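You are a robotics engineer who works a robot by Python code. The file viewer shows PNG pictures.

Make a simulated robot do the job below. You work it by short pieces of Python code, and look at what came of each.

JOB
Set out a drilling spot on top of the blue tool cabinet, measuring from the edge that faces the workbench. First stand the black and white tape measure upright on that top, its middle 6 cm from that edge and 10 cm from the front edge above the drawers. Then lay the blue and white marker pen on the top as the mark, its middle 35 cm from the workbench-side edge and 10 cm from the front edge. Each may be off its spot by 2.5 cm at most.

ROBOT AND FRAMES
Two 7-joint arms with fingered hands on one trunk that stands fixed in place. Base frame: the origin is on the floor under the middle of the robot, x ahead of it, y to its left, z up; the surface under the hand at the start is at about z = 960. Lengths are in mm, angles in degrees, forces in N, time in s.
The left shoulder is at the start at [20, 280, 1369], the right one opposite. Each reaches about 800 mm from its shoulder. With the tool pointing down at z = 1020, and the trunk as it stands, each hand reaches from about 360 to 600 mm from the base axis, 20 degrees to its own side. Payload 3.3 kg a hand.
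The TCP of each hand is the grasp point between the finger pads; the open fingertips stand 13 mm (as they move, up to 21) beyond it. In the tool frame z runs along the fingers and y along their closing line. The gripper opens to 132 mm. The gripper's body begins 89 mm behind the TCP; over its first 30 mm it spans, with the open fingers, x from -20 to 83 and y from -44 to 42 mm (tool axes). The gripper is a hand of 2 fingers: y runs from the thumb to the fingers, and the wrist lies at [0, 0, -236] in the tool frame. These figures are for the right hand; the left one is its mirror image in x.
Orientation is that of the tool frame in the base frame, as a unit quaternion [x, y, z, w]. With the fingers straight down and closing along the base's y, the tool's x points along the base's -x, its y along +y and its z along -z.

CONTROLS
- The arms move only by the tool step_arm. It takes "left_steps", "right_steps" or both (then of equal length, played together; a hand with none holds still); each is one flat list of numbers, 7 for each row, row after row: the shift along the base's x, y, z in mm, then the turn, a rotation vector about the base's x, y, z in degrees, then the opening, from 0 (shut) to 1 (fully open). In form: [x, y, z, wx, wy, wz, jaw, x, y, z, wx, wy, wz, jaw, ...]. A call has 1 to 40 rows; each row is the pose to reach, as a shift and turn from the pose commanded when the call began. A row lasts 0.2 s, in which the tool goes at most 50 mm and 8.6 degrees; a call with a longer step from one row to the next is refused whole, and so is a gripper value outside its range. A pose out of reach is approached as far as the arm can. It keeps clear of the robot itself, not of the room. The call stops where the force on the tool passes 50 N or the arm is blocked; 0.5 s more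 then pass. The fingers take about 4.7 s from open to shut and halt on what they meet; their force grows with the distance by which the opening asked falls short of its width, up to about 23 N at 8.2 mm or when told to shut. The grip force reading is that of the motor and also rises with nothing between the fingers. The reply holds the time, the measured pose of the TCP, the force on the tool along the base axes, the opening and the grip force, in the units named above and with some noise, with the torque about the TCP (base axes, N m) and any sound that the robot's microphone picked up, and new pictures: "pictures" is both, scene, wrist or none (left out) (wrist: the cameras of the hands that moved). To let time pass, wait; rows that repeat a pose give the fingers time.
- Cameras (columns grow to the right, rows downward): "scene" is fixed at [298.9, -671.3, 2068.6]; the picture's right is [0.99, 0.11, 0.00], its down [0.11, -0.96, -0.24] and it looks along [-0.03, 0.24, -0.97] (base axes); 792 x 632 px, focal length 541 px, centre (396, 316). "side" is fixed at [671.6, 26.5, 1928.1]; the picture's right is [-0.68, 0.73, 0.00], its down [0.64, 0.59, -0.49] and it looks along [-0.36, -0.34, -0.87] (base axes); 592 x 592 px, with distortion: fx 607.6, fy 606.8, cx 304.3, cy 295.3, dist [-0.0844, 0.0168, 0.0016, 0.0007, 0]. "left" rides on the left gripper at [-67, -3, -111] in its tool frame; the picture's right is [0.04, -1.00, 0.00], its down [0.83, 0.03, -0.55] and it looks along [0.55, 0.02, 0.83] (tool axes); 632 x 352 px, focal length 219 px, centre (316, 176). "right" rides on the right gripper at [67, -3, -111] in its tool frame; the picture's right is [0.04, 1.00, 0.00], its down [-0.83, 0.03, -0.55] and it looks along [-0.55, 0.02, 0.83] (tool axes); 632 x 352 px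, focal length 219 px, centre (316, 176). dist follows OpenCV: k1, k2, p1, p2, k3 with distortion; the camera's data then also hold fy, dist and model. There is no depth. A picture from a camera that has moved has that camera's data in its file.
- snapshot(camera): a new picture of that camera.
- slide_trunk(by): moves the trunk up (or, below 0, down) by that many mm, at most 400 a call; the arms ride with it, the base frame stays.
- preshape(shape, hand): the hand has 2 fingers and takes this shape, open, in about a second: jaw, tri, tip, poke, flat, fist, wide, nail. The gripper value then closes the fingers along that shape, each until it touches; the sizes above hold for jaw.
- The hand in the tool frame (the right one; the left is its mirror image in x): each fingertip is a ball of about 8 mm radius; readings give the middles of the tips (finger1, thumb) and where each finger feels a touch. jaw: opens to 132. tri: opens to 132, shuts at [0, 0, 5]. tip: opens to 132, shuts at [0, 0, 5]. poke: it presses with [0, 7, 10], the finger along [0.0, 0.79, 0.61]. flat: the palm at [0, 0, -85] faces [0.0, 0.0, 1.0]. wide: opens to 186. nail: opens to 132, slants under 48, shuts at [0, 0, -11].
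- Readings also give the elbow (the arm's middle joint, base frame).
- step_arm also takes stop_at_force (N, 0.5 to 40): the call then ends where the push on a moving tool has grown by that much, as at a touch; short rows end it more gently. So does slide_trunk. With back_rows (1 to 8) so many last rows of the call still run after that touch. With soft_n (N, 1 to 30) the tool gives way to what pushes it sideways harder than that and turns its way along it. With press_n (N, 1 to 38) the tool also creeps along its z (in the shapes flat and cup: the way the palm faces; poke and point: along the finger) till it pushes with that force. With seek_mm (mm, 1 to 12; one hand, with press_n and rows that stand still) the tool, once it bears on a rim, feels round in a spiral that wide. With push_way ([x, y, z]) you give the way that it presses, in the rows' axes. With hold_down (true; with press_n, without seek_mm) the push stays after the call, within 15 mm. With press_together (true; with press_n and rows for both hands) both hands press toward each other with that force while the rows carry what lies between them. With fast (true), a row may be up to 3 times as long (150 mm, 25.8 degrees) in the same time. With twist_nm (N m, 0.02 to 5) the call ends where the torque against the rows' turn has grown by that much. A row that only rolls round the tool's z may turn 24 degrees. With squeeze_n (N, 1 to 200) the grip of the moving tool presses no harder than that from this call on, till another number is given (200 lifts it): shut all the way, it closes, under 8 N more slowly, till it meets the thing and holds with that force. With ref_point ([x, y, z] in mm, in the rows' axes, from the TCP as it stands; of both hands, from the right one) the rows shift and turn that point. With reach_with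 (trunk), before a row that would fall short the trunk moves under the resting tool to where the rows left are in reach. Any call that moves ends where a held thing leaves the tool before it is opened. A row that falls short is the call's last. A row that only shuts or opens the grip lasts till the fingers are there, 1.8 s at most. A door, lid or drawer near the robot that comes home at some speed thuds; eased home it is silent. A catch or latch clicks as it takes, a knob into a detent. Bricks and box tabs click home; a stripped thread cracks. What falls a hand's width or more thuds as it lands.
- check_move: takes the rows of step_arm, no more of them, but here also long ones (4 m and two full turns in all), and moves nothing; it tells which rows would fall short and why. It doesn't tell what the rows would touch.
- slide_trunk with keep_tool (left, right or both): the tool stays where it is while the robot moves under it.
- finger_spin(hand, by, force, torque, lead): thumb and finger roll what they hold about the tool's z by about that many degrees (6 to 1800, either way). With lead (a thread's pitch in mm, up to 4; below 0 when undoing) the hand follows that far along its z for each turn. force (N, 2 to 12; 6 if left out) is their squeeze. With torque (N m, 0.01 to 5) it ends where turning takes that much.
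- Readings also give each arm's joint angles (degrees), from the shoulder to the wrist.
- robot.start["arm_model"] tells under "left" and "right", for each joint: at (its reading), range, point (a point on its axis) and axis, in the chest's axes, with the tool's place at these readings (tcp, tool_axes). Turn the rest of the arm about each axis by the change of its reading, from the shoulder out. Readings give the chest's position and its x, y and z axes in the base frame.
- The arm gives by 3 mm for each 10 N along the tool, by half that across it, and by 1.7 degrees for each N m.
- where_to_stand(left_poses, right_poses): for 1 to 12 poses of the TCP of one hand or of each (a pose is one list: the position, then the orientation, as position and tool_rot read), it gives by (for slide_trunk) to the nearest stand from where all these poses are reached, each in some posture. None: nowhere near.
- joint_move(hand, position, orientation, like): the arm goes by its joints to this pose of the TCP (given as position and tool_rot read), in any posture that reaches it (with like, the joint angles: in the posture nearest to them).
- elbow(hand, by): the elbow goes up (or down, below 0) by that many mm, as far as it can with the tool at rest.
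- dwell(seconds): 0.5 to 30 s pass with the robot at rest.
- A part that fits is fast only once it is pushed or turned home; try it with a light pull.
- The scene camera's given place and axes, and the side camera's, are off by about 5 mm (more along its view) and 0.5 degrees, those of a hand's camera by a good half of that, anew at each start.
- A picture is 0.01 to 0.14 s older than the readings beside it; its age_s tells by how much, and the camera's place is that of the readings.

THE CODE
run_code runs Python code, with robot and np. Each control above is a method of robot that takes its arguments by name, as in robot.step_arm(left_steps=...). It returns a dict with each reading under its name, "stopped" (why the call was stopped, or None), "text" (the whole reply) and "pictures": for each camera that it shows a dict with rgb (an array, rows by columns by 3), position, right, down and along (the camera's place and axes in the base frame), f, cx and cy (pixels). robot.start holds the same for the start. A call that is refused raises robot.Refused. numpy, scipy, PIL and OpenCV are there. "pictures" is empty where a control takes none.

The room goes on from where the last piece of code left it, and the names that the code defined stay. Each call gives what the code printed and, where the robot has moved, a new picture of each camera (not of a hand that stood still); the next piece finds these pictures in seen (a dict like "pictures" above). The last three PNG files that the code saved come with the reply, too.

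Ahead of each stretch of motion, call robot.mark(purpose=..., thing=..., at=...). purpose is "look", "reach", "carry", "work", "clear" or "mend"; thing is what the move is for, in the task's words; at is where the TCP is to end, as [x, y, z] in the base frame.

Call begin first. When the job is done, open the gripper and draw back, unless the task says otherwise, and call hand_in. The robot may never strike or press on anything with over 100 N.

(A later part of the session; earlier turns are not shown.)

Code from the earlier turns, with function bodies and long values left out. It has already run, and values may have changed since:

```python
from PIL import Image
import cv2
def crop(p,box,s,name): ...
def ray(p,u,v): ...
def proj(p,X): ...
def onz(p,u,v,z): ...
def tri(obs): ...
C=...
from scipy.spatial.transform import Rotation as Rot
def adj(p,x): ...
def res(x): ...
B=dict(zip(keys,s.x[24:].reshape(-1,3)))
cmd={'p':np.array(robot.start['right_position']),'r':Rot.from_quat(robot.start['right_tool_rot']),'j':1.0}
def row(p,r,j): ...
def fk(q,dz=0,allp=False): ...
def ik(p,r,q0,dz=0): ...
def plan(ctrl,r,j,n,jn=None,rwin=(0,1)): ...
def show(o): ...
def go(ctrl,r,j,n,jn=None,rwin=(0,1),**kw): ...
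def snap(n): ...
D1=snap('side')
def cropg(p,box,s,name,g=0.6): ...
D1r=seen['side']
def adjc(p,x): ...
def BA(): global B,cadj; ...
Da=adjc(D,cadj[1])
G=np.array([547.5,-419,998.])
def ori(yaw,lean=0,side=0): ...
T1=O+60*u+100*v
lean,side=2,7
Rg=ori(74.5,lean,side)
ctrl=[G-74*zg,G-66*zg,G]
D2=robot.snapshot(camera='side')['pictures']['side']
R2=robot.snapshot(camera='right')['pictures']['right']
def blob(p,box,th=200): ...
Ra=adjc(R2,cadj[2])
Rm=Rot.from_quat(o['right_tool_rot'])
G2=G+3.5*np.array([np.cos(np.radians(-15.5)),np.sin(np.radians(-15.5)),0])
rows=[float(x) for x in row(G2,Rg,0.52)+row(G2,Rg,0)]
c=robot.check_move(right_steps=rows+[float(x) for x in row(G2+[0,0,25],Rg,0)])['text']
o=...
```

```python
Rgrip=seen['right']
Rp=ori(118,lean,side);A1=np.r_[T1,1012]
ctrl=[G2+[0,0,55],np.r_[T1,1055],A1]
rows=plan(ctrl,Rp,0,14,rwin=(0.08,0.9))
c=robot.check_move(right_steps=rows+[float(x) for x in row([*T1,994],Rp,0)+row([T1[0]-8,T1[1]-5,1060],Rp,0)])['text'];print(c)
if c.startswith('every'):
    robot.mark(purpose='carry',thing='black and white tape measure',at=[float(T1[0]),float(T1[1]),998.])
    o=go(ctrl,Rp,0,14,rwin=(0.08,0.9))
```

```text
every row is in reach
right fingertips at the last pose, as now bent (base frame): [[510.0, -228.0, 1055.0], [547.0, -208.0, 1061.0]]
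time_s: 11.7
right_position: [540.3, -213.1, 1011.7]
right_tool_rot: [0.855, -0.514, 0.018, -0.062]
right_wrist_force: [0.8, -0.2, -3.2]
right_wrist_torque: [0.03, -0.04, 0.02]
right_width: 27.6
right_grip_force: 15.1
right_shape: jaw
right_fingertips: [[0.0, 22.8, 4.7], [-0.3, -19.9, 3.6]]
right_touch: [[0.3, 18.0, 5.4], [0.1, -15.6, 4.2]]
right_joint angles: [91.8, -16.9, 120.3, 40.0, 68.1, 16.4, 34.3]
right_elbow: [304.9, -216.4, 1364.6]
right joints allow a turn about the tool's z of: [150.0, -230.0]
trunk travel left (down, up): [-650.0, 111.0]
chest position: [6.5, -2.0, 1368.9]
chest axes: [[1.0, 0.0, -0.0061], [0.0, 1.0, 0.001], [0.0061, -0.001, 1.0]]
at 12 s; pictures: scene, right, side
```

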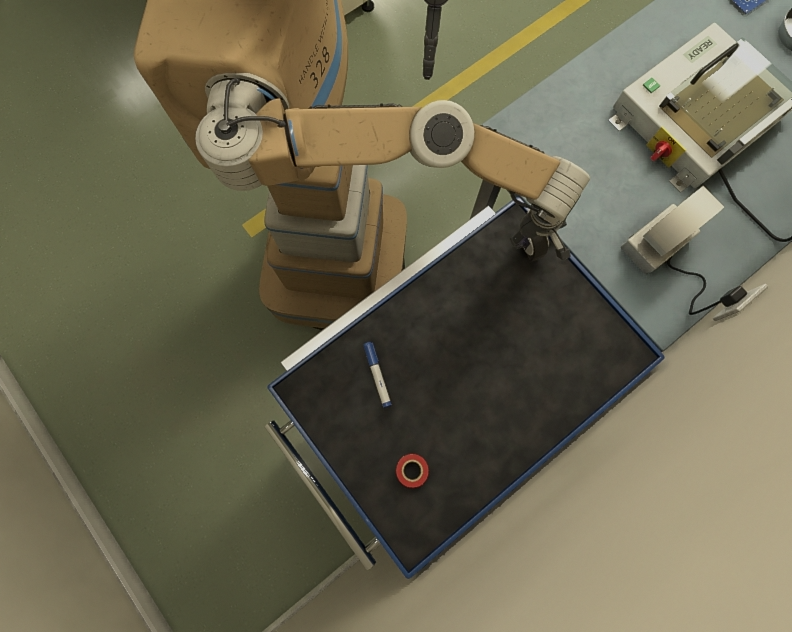

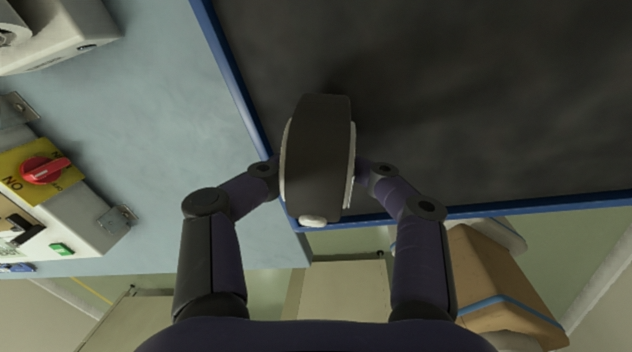

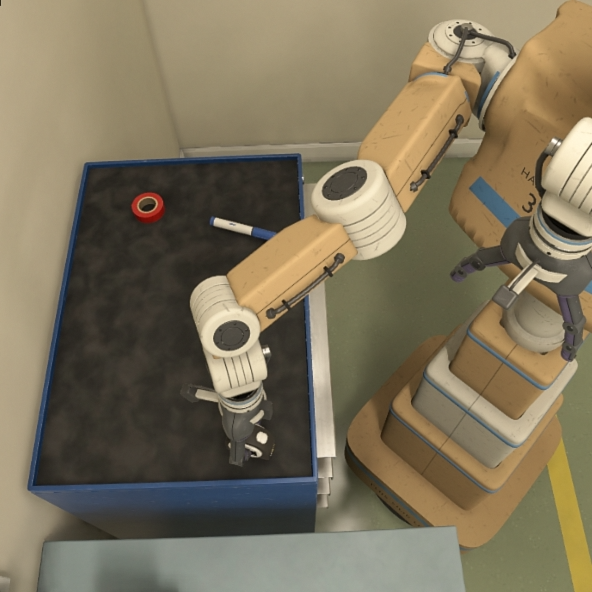

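```python
Ra=adjc(seen['right'],cadj[2]);print(proj(Ra,B['fw']),onz(Ra,295,233,966))
E=np.r_[T1+[-2,-2],996]
robot.mark(purpose='carry',thing='black and white tape measure',at=[float(x) for x in E])
o=go([E],Rp,0,5,stop_at_force=4)
```

```text
[293.2 229.7] [505.4 -98.2 966. ]
time_s: 13.0
right_position: [538.6, -214.4, 997.6]
right_tool_rot: [0.855, -0.514, 0.018, -0.063]
right_wrist_force: [-0.8, 0.8, 0.2]
right_wrist_torque: [-0.05, 0.01, -0.02]
right_width: 27.6
right_grip_force: 14.9
right_shape: jaw
right_fingertips: [[0.0, 22.8, 4.7], [-0.3, -19.9, 3.6]]
right_touch: [[0.2, 18.2, 5.4], [-0.5, -14.8, 4.3]]
right_joint angles: [89.9, -16.5, 120.3, 39.4, 66.5, 15.8, 34.0]
right_elbow: [306.2, -223.9, 1354.7]
right joints allow a turn about the tool's z of: [160.0, -250.0]
trunk travel left (down, up): [-650.0, 111.0]
chest position: [6.4, -1.9, 1369.0]
chest axes: [[1.0, 0.0, -0.0061], [0.0, 1.0, 0.001], [0.0061, -0.001, 1.0]]
at 13 s; pictures: scene, right, side
```

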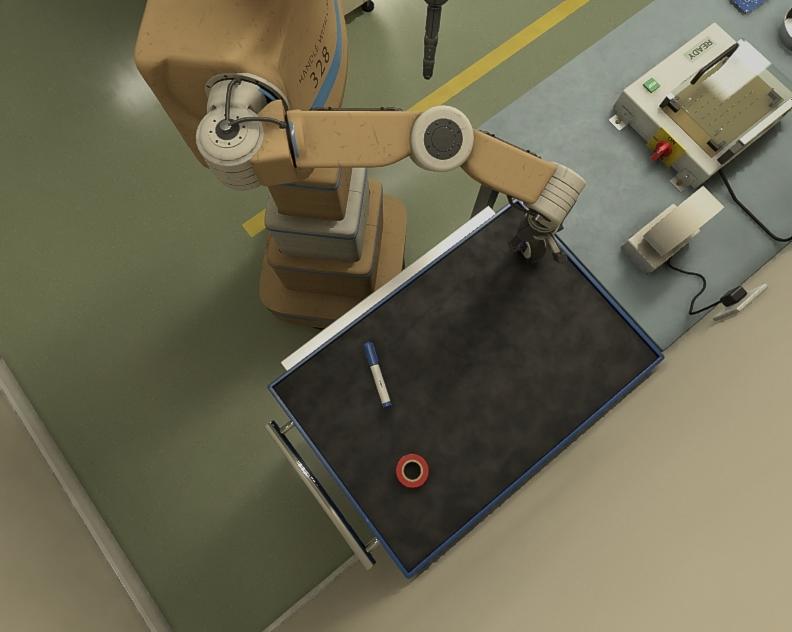

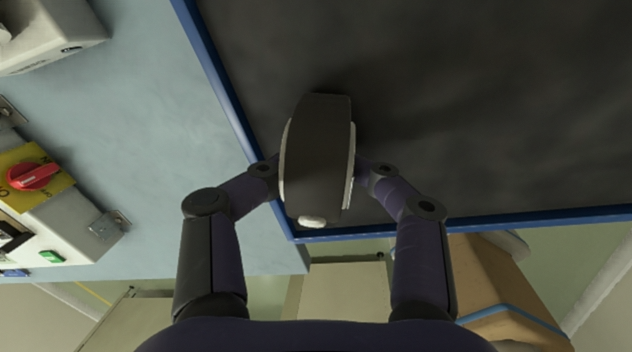

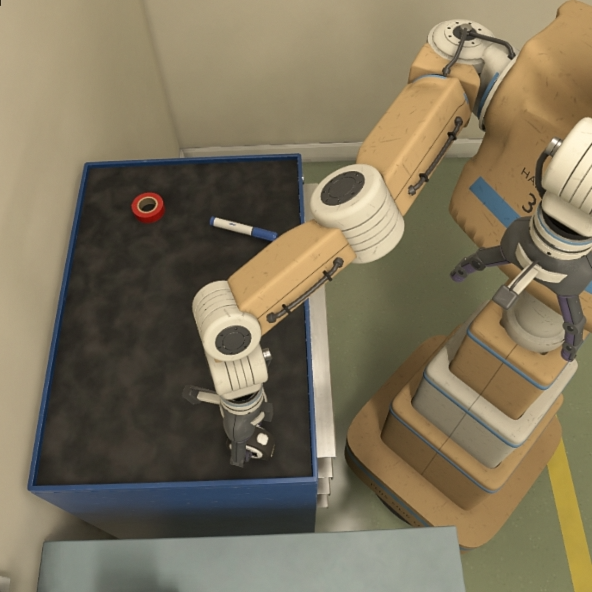

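```python
PC=(B['pen cap']+B['pen end'])/2;d=B['pen cap']-B['pen end'];pyaw=np.degrees(np.arctan2(d[1],d[0]));print(PC,pyaw)
Rpen=ori(pyaw)
up=cmd['p']+[-3,-2,62]
cmd['j']=0.45
rows=[float(x) for x in row(cmd['p']+[0,0,1],Rp,0.45)]+plan([up],Rp,0.45,5)
c=robot.check_move(right_steps=rows+[float(x) for x in row([450,-340,1075],ori(117,1,3),.4)+row([PC[0],PC[1],1020],Rpen,.4)+row([PC[0],PC[1],970],Rpen,.4)])['text'];print(c)
if c.startswith('every'):
    robot.mark(purpose='clear',thing='black and white tape measure',at=[float(x) for x in up])
    o=robot.step_arm(right_steps=rows);cmd.update(p=up);show(o)
    ctrl=[up+[-30,-70,25],[PC[0]+20,PC[1],1090],[PC[0],PC[1],1018]]
    c=robot.check_move(right_steps=plan(ctrl,Rpen,0.36,16,rwin=(0,0.4)))['text'];print(c)
    if c.startswith('every') and not o['stopped']:
        robot.mark(purpose='reach',thing='blue and white marker pen',at=[float(PC[0]),float(PC[1]),973.])
        o=go(ctrl,Rpen,0.36,16,rwin=(0,0.4))
```

```text
[ 251.8 -528.3  968.6] 114.95705215807232
every row is in reach
right fingertips at the last pose, as now bent (base frame): [[230.0, -536.0, 968.0], [269.0, -517.0, 969.0]]
time_s: 15.2
right_position: [532.1, -215.5, 1060.7]
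right_tool_rot: [0.855, -0.514, 0.019, -0.063]
right_wrist_force: [-0.1, -0.6, -0.7]
right_wrist_torque: [-0.01, -0.02, 0.04]
right_width: 59.8
right_grip_force: 0.0
right_shape: jaw
right_fingertips: [[0.9, 38.4, 5.3], [0.7, -38.4, 3.8]]
right_joint angles: [98.4, -20.9, 116.5, 49.4, 74.2, 13.8, 32.0]
right_elbow: [301.5, -201.0, 1396.5]
right joints allow a turn about the tool's z of: [160.0, -210.0]
trunk travel left (down, up): [-650.0, 111.0]
chest position: [6.0, -1.6, 1368.9]
chest axes: [[1.0, 0.0, -0.0058], [0.0, 1.0, 0.0007], [0.0058, -0.0007, 1.0]]
every row is in reach
right fingertips at the last pose, as now bent (base frame): [[216.0, -542.0, 1016.0], [285.0, -510.0, 1017.0]]
time_s: 20.1
right_position: [250.6, -524.7, 1021.6]
right_tool_rot: [0.843, -0.538, -0.001, -0.001]
right_wrist_force: [0.6, 0.4, 0.7]
right_wrist_torque: [-0.02, 0.01, 0.0]
right_width: 48.1
right_grip_force: 0.1
right_shape: jaw
right_fingertips: [[-0.8, 31.5, 5.0], [0.6, -33.6, 4.2]]
right_joint angles: [100.6, 8.2, 110.5, 111.2, 65.9, 1.8, -52.8]
right_elbow: [300.3, -345.8, 1411.3]
right joints allow a turn about the tool's z of: [240.0, -120.0]
trunk travel left (down, up): [-650.0, 111.0]
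chest position: [5.2, -2.8, 1367.9]
chest axes: [[1.0, 0.0, -0.0051], [0.0, 1.0, 0.0022], [0.0051, -0.0022, 1.0]]
at 20 s; pictures: scene, right, side
```

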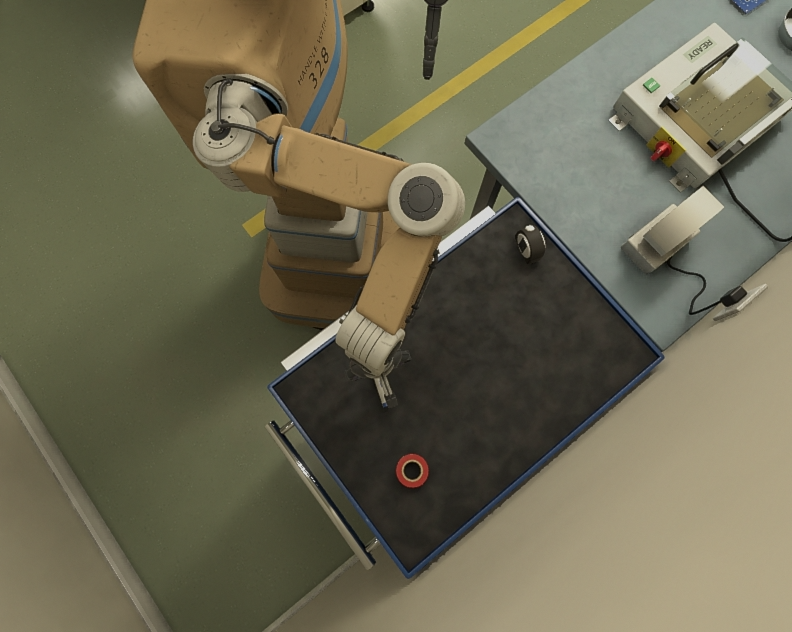

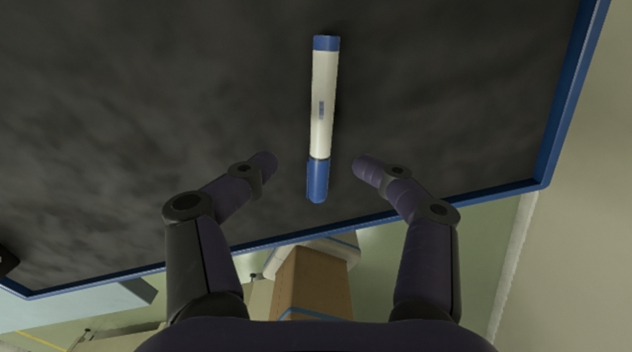

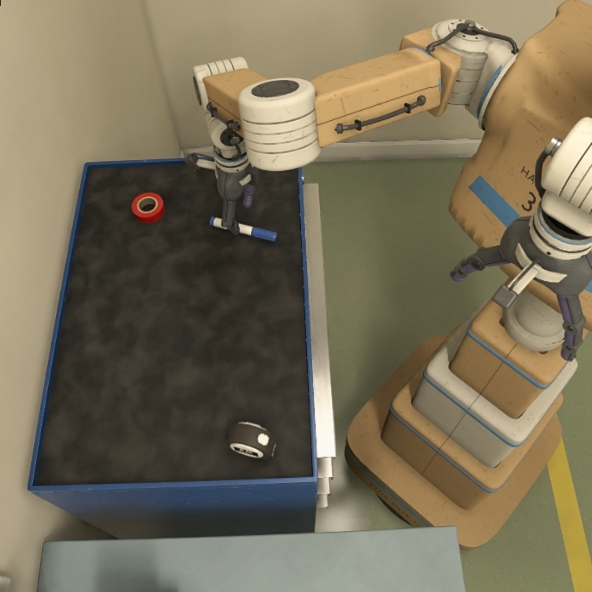

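```python
r3=robot.snapshot(camera='right');R3=r3['pictures']['right'];R3['id']=2;print(r3.get('right_position'))
S3,D3=seen['scene'],seen['side'];S3['id']=0;D3['id']=1
cropg(R3,(240,20,400,220),5,'a.png');crop(S3,(495,190,575,280),10,'b.png');crop(D3,(215,405,325,495),9,'c.png')
C['pen cap']=C['pen cap'][:3]+[(R3,317,201)];C['pen end']=C['pen end'][:3]+[(R3,326.7,36)]
C['fw']=C['fw'][:4]+[(R3,26,299)];C['fo']=C['fo'][:3]+[(R3,547,188.5)]
bs,_=blob(S3,(524,222,536,232),170);bd,_=blob(D3,(252,430,275,448));print(bs,bd)
C['button3']=[(S3,*bs),(D3,*bd)]
BA()
for cam in(R3,adjc(R3,cadj[2])):
    a,b=onz(cam,317,201,969),onz(cam,326.7,36,969);print(a,b,(a+b)/2,np.linalg.norm(a-b),np.linalg.norm(onz(cam,311,100,969)-onz(cam,335.5,101,969)))
```

```text
None
[530.1 228.1] [263.2 439.3]
12.755248533996053
[[ 1.1  0.6 -0.3  0.   0.1 -0.2]
 [-2.3  3.9 -3.2 -0.2  0.1  0.4]
 [ 1.3 -3.3 -3.2  0.1  0.  -0. ]
 [-0.6  0.8  2.1 -0.2 -0.3  0. ]]
fw [ 509.9 -101.   964.1]
bw [ 832.4 -423.2  964. ]
bo [ 353.  -902.6  964. ]
fo [  29.3 -579.1  964. ]
button [ 504.7 -387.6 1018.1]
red [ 339.8 -708.2  973. ]
pen cap [ 219.2 -465.2  965.8]
pen end [ 276.8 -590.1  967. ]
discA [ 481.4 -406.2  991.8]
discB [ 515.3 -415.5  992.3]
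button2 [ 553.  -396.6 1019.6]
discA2 [ 530.2 -417.1  989.4]
button3 [ 528.6 -195.4 1019.7]
[ 218.8 -463.2  969. ] [ 275.3 -585.1  969. ] [ 247.1 -524.2  969. ] 134.28030482974785 17.79488747105438
[ 219.6 -467.8  969. ] [ 276.3 -590.   969. ] [ 247.9 -528.9  969. ] 134.73581419735933 17.877691064913602
at 20 s; pictures: a.png, b.png, c.png
```

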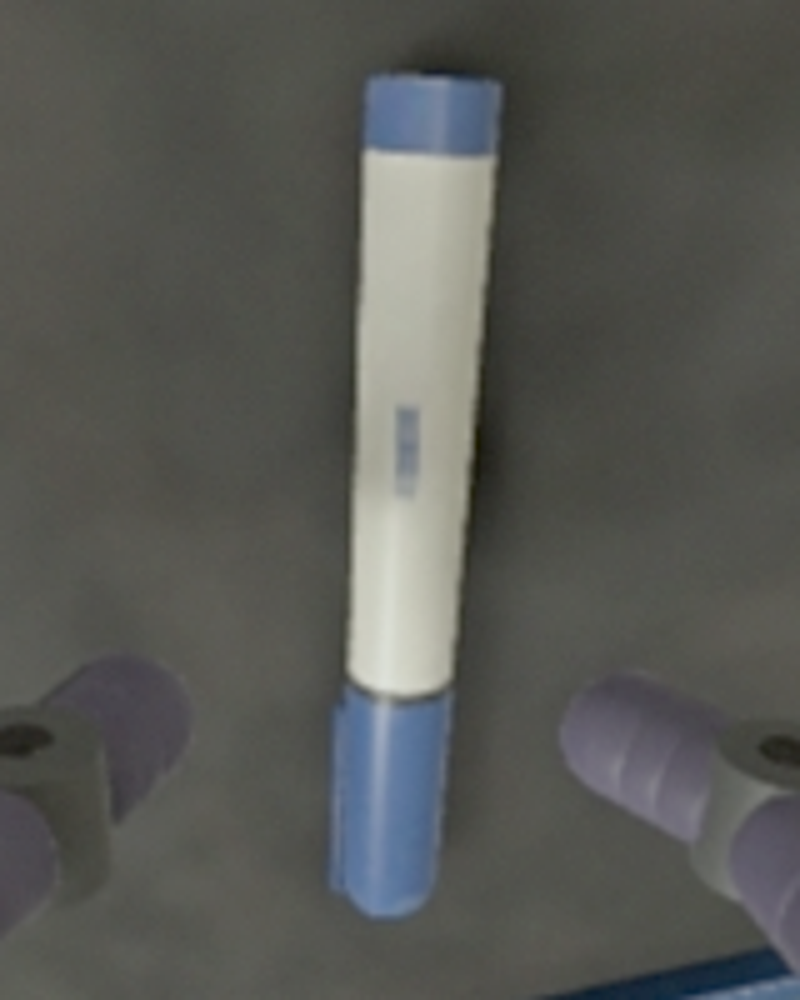

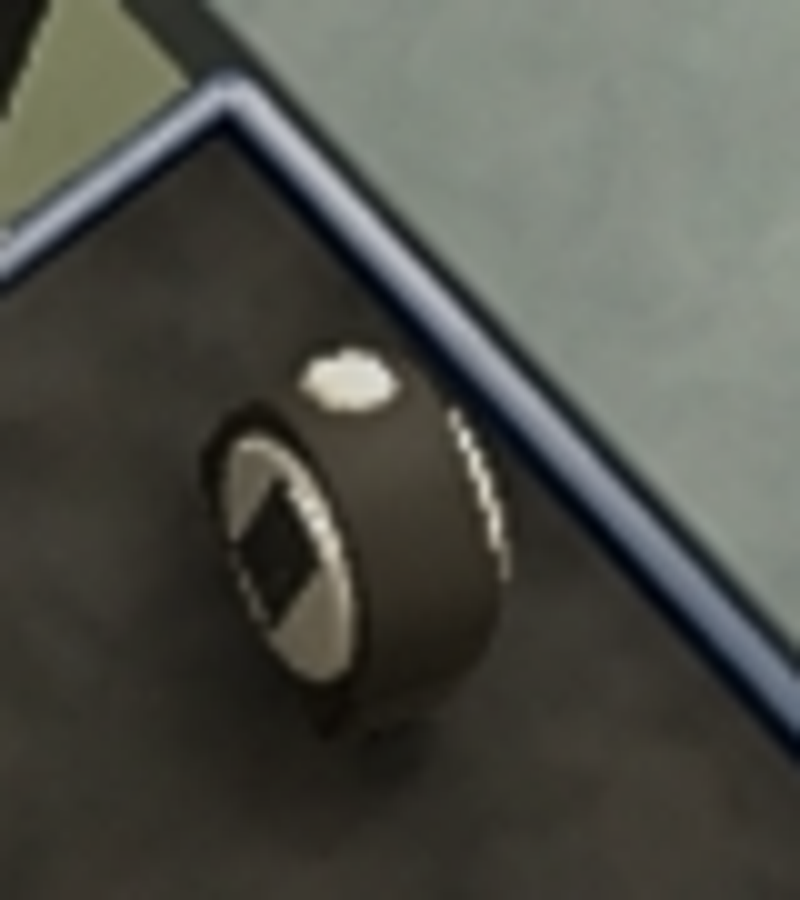

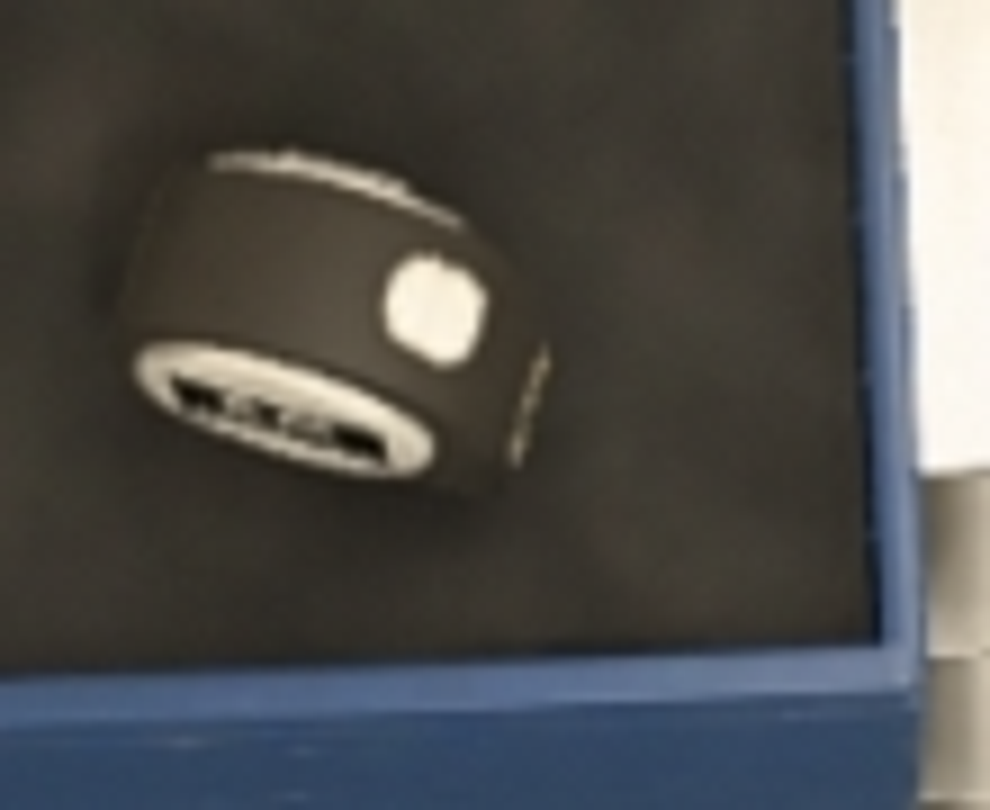

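```python
PG=np.array([248.5,-528,970.])
robot.mark(purpose='reach',thing='blue and white marker pen',at=[float(x) for x in PG])
o=go([[248.5,-528,1000],PG],Rpen,0.28,9,stop_at_force=2.5)
```

```text
time_s: 22.9
right_position: [246.8, -526.4, 975.4]
right_tool_rot: [0.843, -0.539, -0.001, -0.001]
right_wrist_force: [-0.7, 0.4, 0.4]
right_wrist_torque: [-0.04, 0.04, -0.01]
right_width: 35.8
right_grip_force: 0.1
right_shape: jaw
right_fingertips: [[0.1, 26.8, 5.3], [0.0, -27.2, 4.8]]
right_joint angles: [94.8, 10.5, 116.9, 107.1, 62.1, -3.6, -50.5]
right_elbow: [301.9, -359.2, 1377.7]
right joints allow a turn about the tool's z of: [240.0, -120.0]
trunk travel left (down, up): [-650.0, 111.0]
chest position: [5.2, -2.9, 1367.6]
chest axes: [[1.0, 0.0, -0.0051], [0.0, 1.0, 0.0023], [0.0051, -0.0023, 1.0]]
stopped in row 9 (right hand): the force on the tool changed by as much as was asked; the commanded pose now lies on the row's line, as far along as the tool got
at 23 s; pictures: scene, right, side
```

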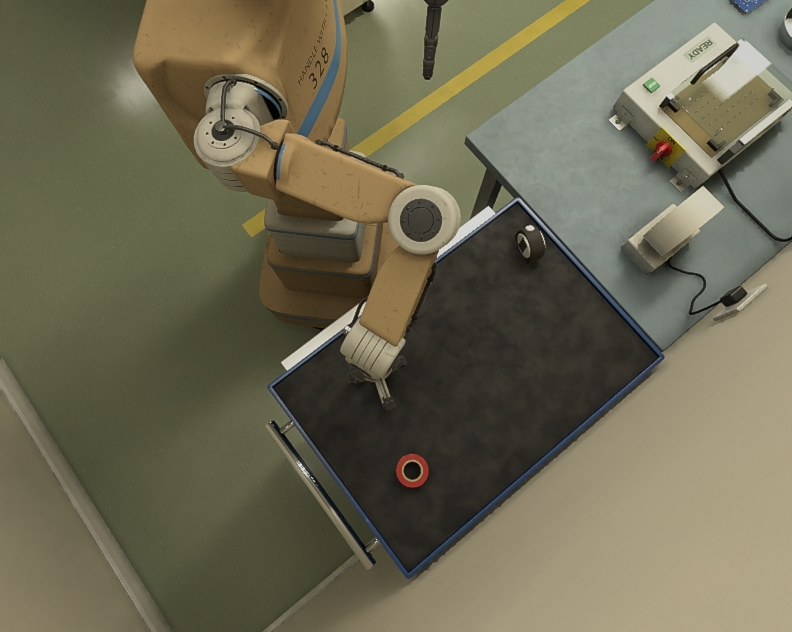

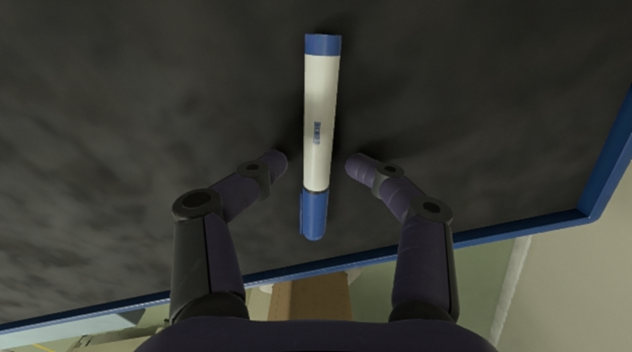

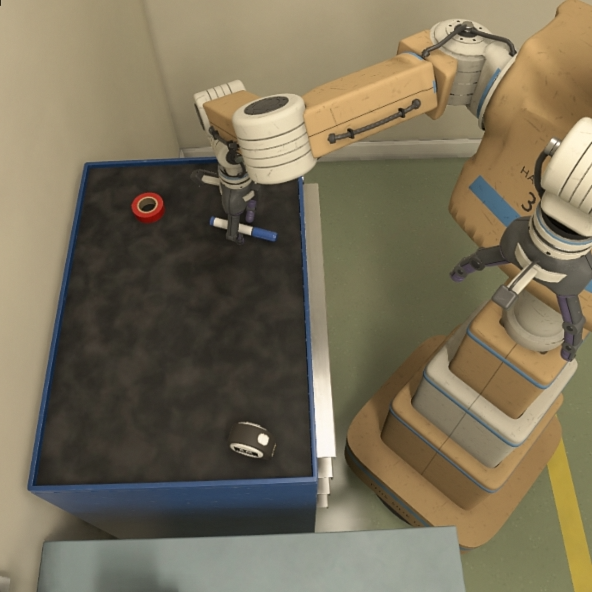

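```python
R4=robot.snapshot(camera='right')['pictures']['right']
def barrel(p):
    g=p['rgb'][:,:,0].astype(float);m=(g>120).astype(np.uint8);m[:,:290]=0;m[:,345:]=0;m[215:]=0
    n,l,st,c=cv2.connectedComponentsWithStats(m);i=1+np.argmax(st[1:,4]);ys,xs=np.nonzero(l==i)
    a=(xs[ys<ys.min()+5].mean()+.5,ys.min());b=(xs[ys>ys.max()-5].mean()+.5,ys.max()+1);return a,b
a3,b3=barrel(R3);a4,b4=barrel(R4);print(a3,b3,a4,b4)
for x in(np.zeros(6),cadj[2]):
    c3,c4=adjc(R3,x),adjc(R4,x)
    for z in(972,975,978,981):
        print(z,np.linalg.norm(onz(c3,*a3,z)-onz(c3,*b3,z)),np.linalg.norm(onz(c4,*a4,z)-onz(c4,*b4,z)))
    print((onz(c4,323,35,969)+onz(c4,313,236,969))/2)
cropg(R4,(220,90,420,250),5,'a.png')
```

```text
(np.float64(324.125), np.int64(50)) (np.float64(320.08666666666664), np.int64(159)) (np.float64(319.79906542056074), np.int64(54)) (np.float64(322.6666666666667), np.int64(126))
972 78.8236178896849 34.48818272428655
975 77.34382531353307 33.58613784047798
978 75.86403273738134 32.68409295666918
981 74.38424016122953 31.78204807286051
[ 247.1 -524.3  969. ]
972 79.13739935706721 34.7084736321573
975 77.65946251272082 33.807250883325985
978 76.18152566837452 32.90602813449474
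981 74.70358882402815 32.0048053856635
[ 247.9 -528.8  969. ]
at 23 s; pictures: a.png
```

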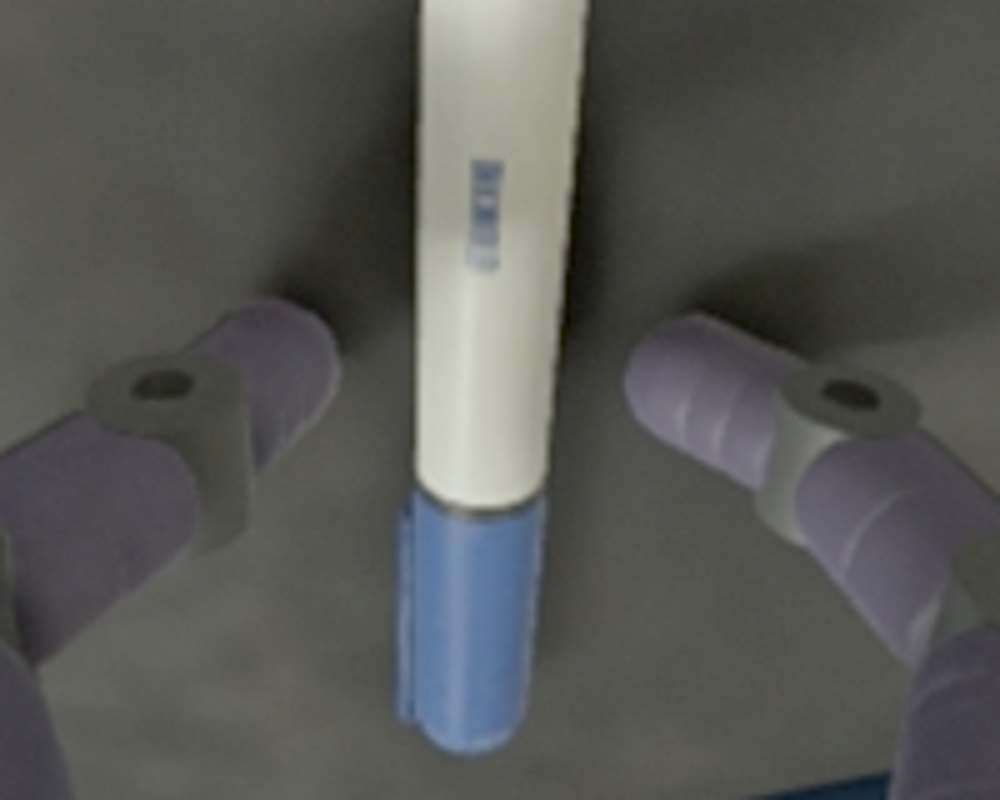

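```python
cmd['p']=np.array([248.5,-528,975.])
o=robot.step_arm(right_steps=[0,0,0,0,0,0,0],squeeze_n=10);cmd['j']=0;show(o)
u=(B['fo']-B['fw']+B['bo']-B['bw'])[:2];u/=np.linalg.norm(u)
v=np.array([-u[1],u[0]]);O=B['fw'][:2];T2=O+350*u+100*v;print(T2)
```

```text
time_s: 24.5
right_position: [246.8, -526.1, 975.5]
right_tool_rot: [0.843, -0.539, -0.001, -0.001]
right_wrist_force: [-0.2, 0.0, -0.3]
right_mean force: [0.05, 0.14, 0.13]
right_wrist_torque: [-0.01, -0.01, 0.03]
right_width: 12.1
right_grip_force: 10.3
right_shape: jaw
right_fingertips: [[0.6, 15.5, 4.7], [0.4, -13.3, 5.5]]
right_touch: [[-0.1, 9.0, 4.6], [0.1, -7.1, 5.3]]
right_joint angles: [94.8, 10.5, 117.0, 107.1, 62.1, -3.6, -50.5]
right_elbow: [301.9, -359.2, 1377.7]
right joints allow a turn about the tool's z of: [240.0, -120.0]
trunk travel left (down, up): [-650.0, 111.0]
chest position: [5.2, -2.7, 1367.6]
chest axes: [[1.0, 0.0, -0.0051], [0.0, 1.0, 0.0021], [0.0051, -0.0021, 1.0]]
[ 332.7 -419. ]
at 25 s; pictures: scene, right, side
```

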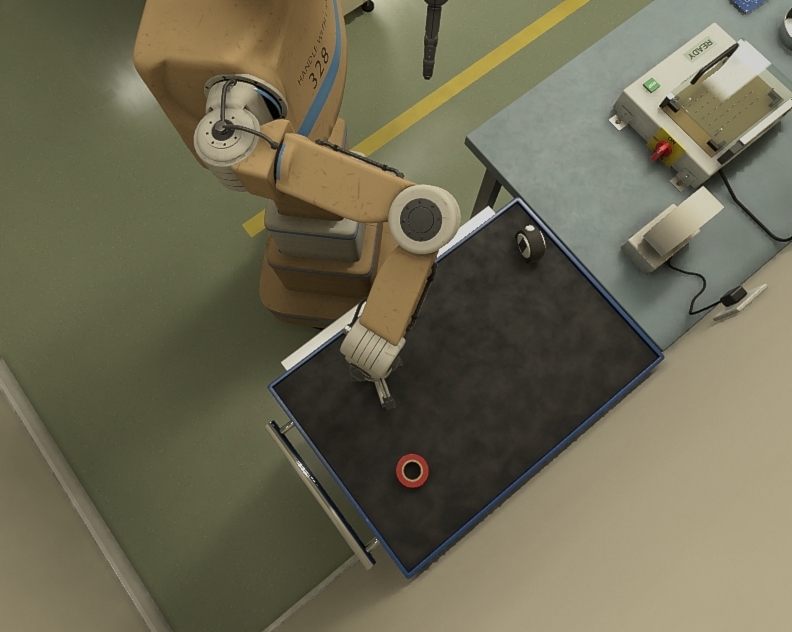

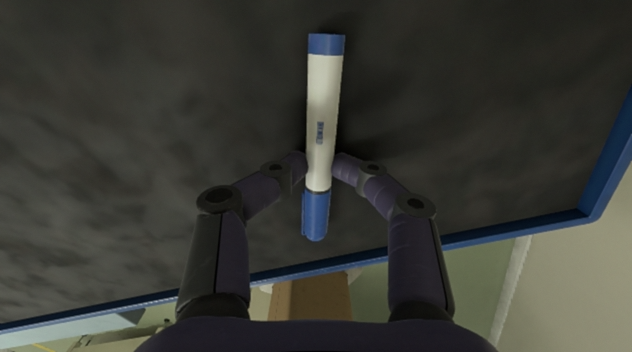

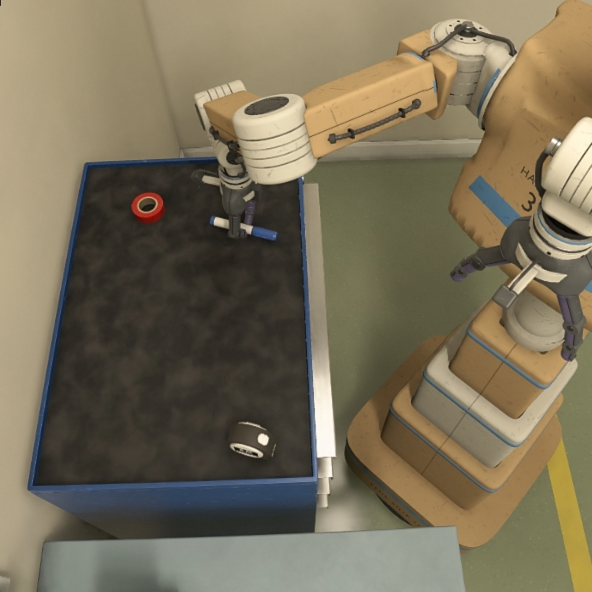

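```python
Rq=ori(135);A2=np.r_[T2+[1,-1],985]
ctrl=[cmd['p']+[0,0,45],np.r_[T2,1022],A2]
rows=plan(ctrl,Rq,0,11,rwin=(0.1,0.9))
c=robot.check_move(right_steps=rows+[float(x) for x in row([*T2,972],Rq,0)+row([T2[0]+5,T2[1]-5,1130],Rq,0)])['text'];print(c)
if c.startswith('every'):
    robot.mark(purpose='carry',thing='blue and white marker pen',at=[float(T2[0]),float(T2[1]),975.])
    o=go(ctrl,Rq,0,11,rwin=(0.1,0.9))
```

```text
every row is in reach
right fingertips at the last pose, as now bent (base frame): [[326.0, -432.0, 1125.0], [346.0, -412.0, 1125.0]]
time_s: 27.2
right_position: [332.5, -417.2, 983.9]
right_tool_rot: [0.923, -0.385, 0.001, -0.003]
right_wrist_force: [-0.2, 0.0, -0.9]
right_wrist_torque: [0.01, -0.01, 0.02]
right_width: 12.1
right_grip_force: 10.1
right_shape: jaw
right_fingertips: [[0.6, 15.5, 4.7], [0.4, -13.3, 5.5]]
right_touch: [[-0.1, 10.2, 5.5], [-0.3, -6.7, 4.8]]
right_joint angles: [96.9, -12.4, 119.5, 106.8, 61.6, -1.8, -47.1]
right_elbow: [309.5, -240.6, 1391.2]
right joints allow a turn about the tool's z of: [230.0, -130.0]
trunk travel left (down, up): [-650.0, 111.0]
chest position: [4.1, -2.0, 1367.5]
chest axes: [[1.0, 0.0, -0.0054], [0.0, 1.0, 0.0015], [0.0054, -0.0015, 1.0]]
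at 27 s; pictures: scene, right, side
```

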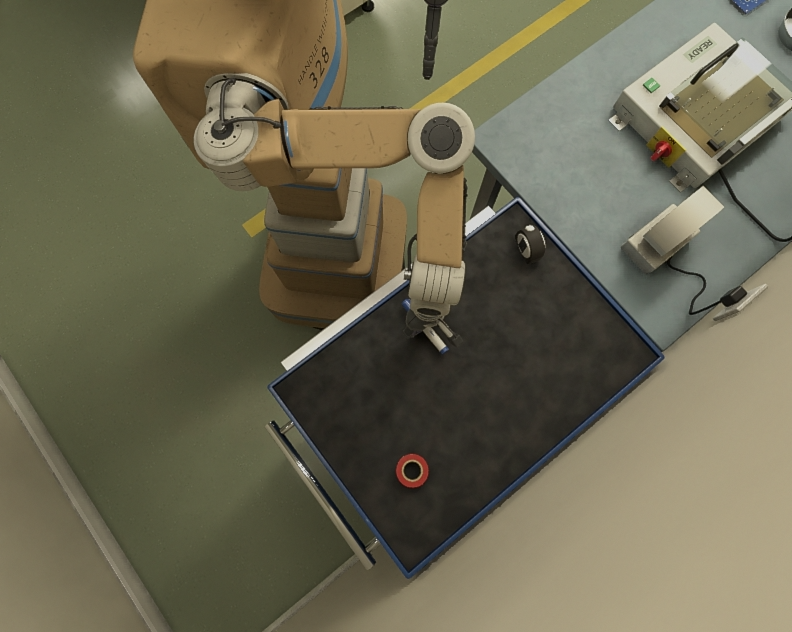

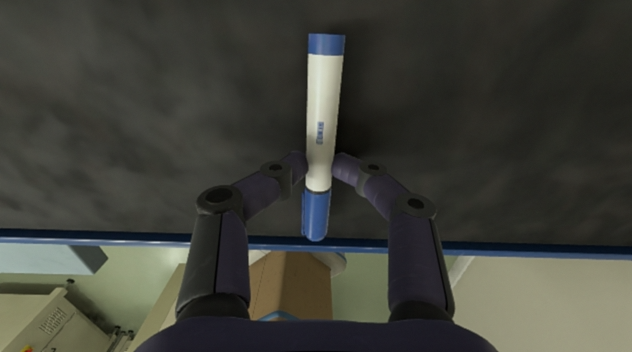

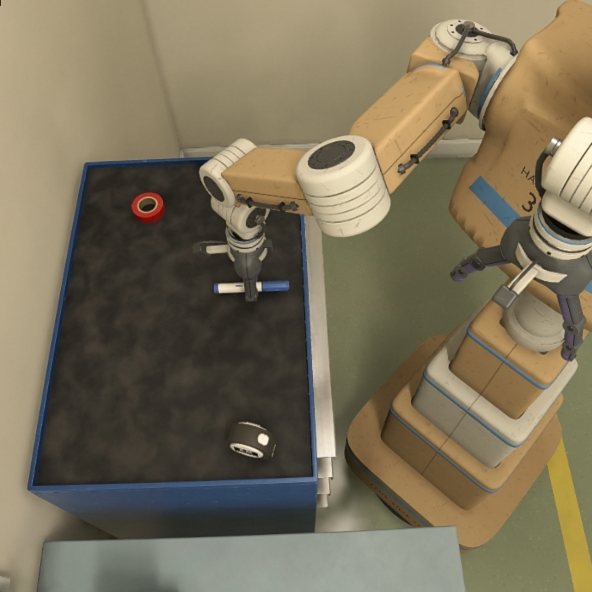

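```python
E=np.r_[A2[:2],974.5]
robot.mark(purpose='carry',thing='blue and white marker pen',at=[float(x) for x in E])
o=go([E],Rq,0,4,stop_at_force=2.5)
```

```text
time_s: 28.3
right_position: [333.5, -416.7, 974.8]
right_tool_rot: [0.923, -0.385, 0.001, -0.003]
right_wrist_force: [0.4, -0.5, -0.2]
right_wrist_torque: [-0.01, 0.01, -0.01]
right_width: 12.1
right_grip_force: 9.8
right_shape: jaw
right_fingertips: [[0.6, 15.5, 4.7], [0.4, -13.3, 5.5]]
right_touch: [[-0.2, 10.1, 5.1], [-0.3, -6.8, 4.5]]
right_joint angles: [95.6, -12.0, 120.1, 105.4, 61.0, -2.6, -46.2]
right_elbow: [310.1, -241.6, 1383.4]
right joints allow a turn about the tool's z of: [230.0, -130.0]
trunk travel left (down, up): [-650.0, 111.0]
chest position: [4.1, -2.0, 1367.4]
chest axes: [[1.0, 0.0, -0.0054], [0.0, 1.0, 0.0015], [0.0054, -0.0015, 1.0]]
at 28 s; pictures: scene, right, side
```

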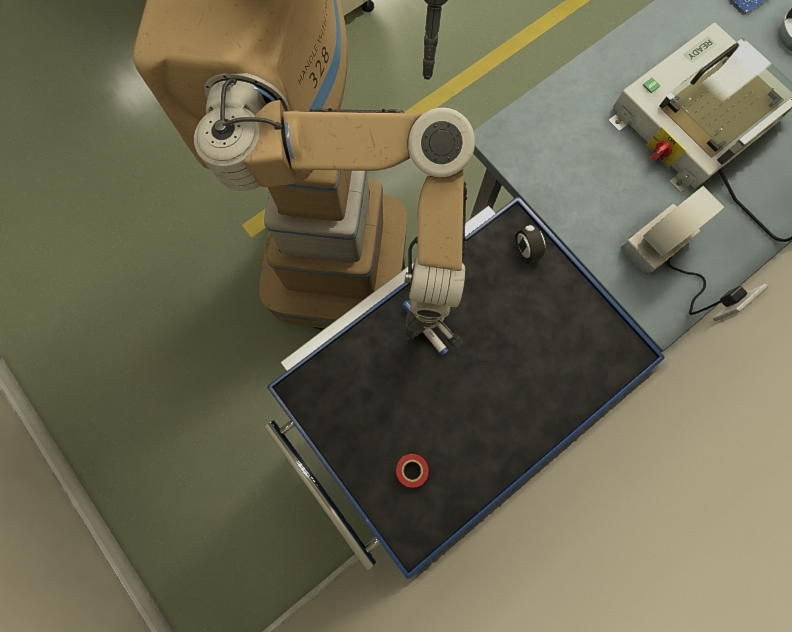

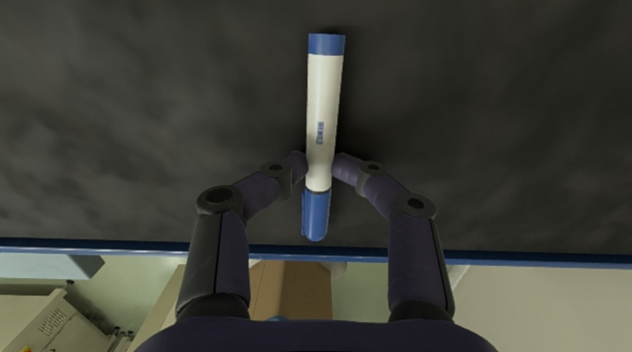

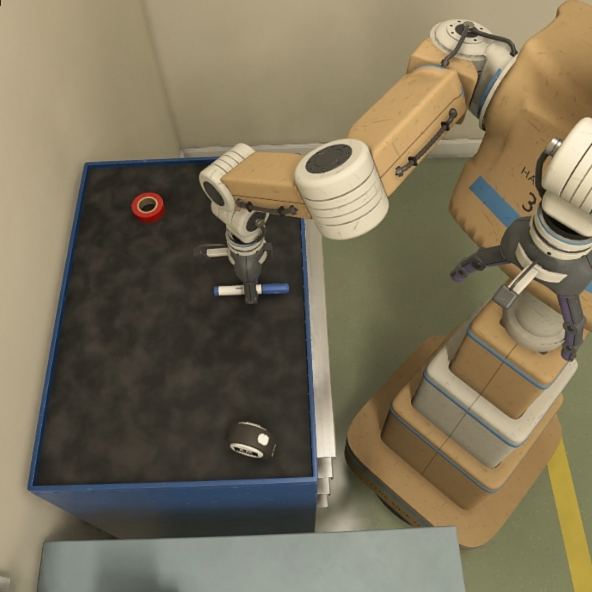

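```python
up=cmd['p']+[15,-10,160];cmd['j']=0.25
rows=[0.,0,0,0,0,0,0.25]+plan([cmd['p']+[0,0,80],up],Rq,0.65,10)
c=robot.check_move(right_steps=rows)['text'];print(c)
if c.startswith('every'):
    robot.mark(purpose='clear',thing='blue and white marker pen',at=[float(x) for x in up])
    o=robot.step_arm(right_steps=rows);cmd.update(p=up,j=.65);show(o)
```

```text
every row is in reach
right fingertips at the last pose, as now bent (base frame): [[337.0, -438.0, 1130.0], [357.0, -418.0, 1130.0]]
time_s: 31.6
right_position: [346.6, -428.1, 1135.2]
right_tool_rot: [0.923, -0.384, -0.002, -0.001]
right_wrist_force: [-0.5, 0.0, -0.3]
right_wrist_torque: [0.04, 0.01, 0.0]
right_width: 84.6
right_grip_force: 0.1
right_shape: jaw
right_fingertips: [[0.3, 51.4, 4.6], [0.7, -50.6, 4.4]]
right_joint angles: [120.0, -13.2, 112.3, 109.5, 66.4, 22.5, -50.0]
right_elbow: [277.9, -239.3, 1504.9]
right joints allow a turn about the tool's z of: [230.0, -120.0]
trunk travel left (down, up): [-650.0, 111.0]
chest position: [4.9, -2.3, 1367.3]
chest axes: [[1.0, 0.0, -0.0053], [0.0, 1.0, 0.0015], [0.0053, -0.0015, 1.0]]
at 32 s; pictures: scene, right, side
```

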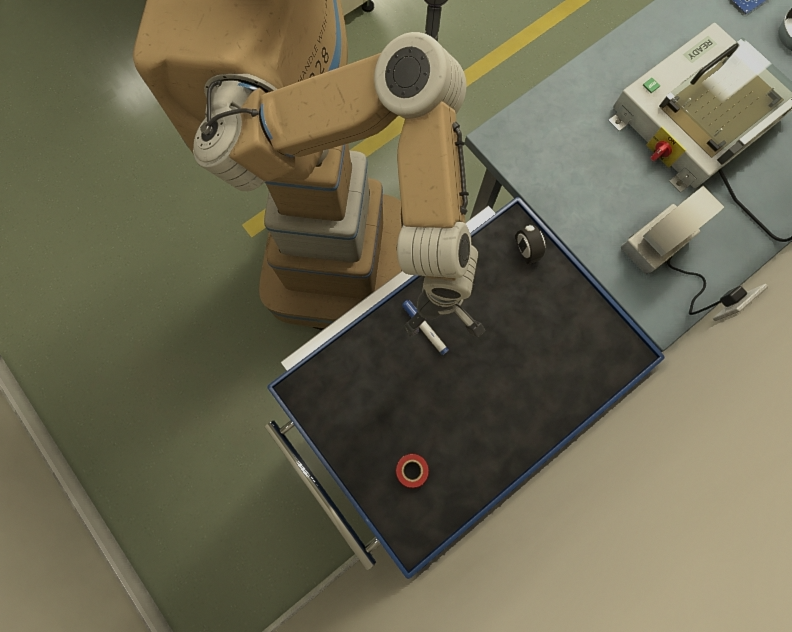

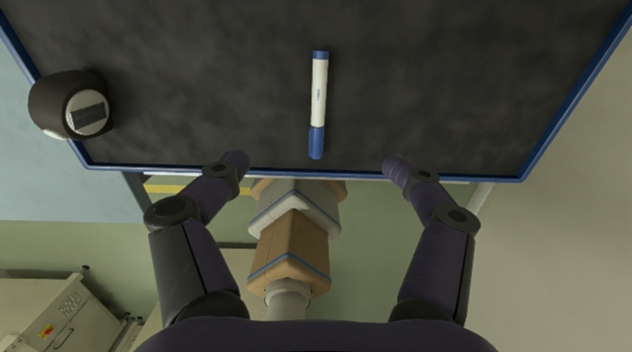

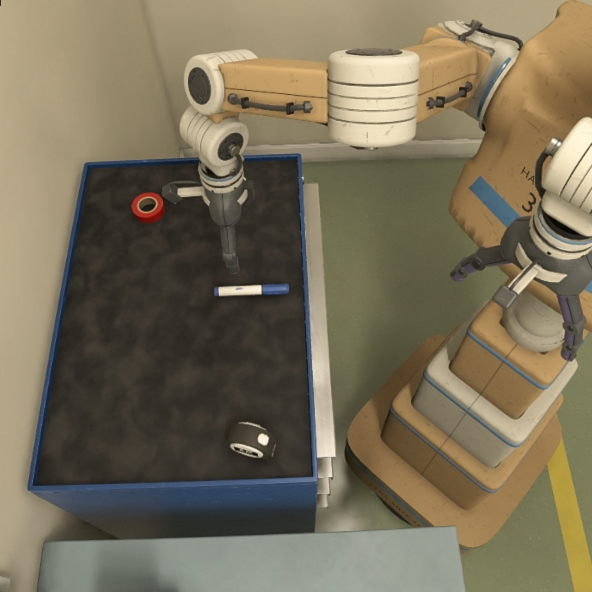

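```python
S5=adjc(robot.snapshot(camera='scene')['pictures']['scene'],cadj[0]);D5=adjc(robot.snapshot(camera='side')['pictures']['side'],cadj[1]);R5=adjc(seen['right'],cadj[2])
uv=lambda X:np.array([(X[:2]-O)@u,(X[:2]-O)@v])
for cam,a,b in((S5,(405.5,302),(445.5,352.5)),(D5,(214.5,291.5),(289,289)),(R5,(320.7,51),(316,157))):
    print('pen',uv((onz(cam,*a,968)+onz(cam,*b,968))/2))
bs,_=blob(S5,(524,222,536,232),170);bd,_=blob(D5,(252,430,275,448));X,e=tri([(S5,*bs),(D5,*bd)])
print('tape',X,uv(X-24*np.array([np.cos(np.radians(118)),np.sin(np.radians(118)),0])))
im=cv2.resize(D5['rgb'],None,fx=3,fy=3,interpolation=cv2.INTER_CUBIC)
for T,z in((O+60*u+100*v,993),(T2,969)):
    pts=np.array([proj(D5,[T[0]+25*np.cos(t),T[1]+25*np.sin(t),z]) for t in np.linspace(0,6.283,40)])*3
    cv2.polylines(im,[pts.astype(np.int32)],True,(0,255,0),1)
Image.fromarray(im[400:1550,50:1050]).save('a.png')
```

```text
pen [348.2 101.3]
pen [345.9 101.4]
pen [350.9 102.3]
tape [ 528.8 -195.2 1019.7] [ 60.1 102.9]
at 32 s; pictures: a.png
```

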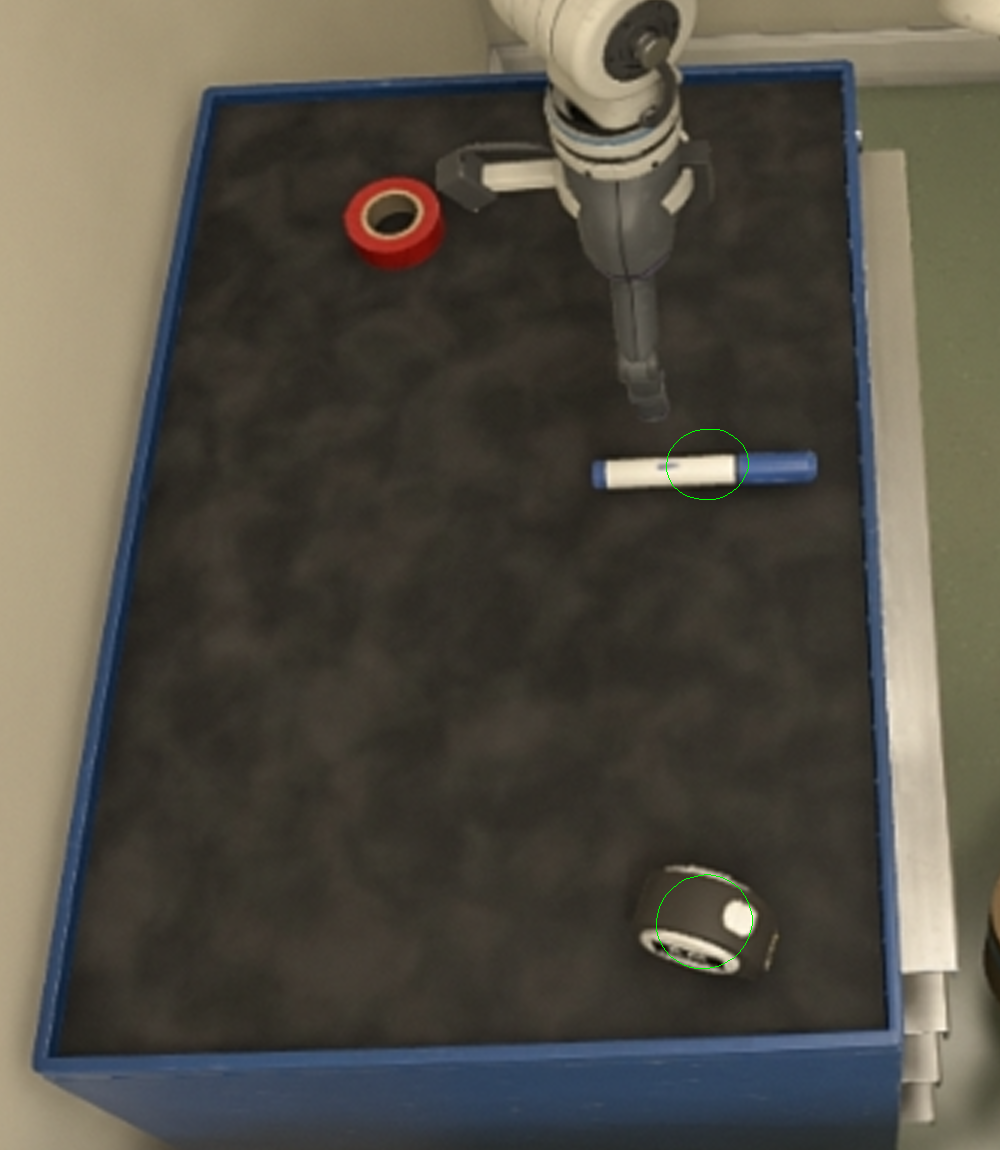

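Request:
hand_in()

```text
Handed in.
```

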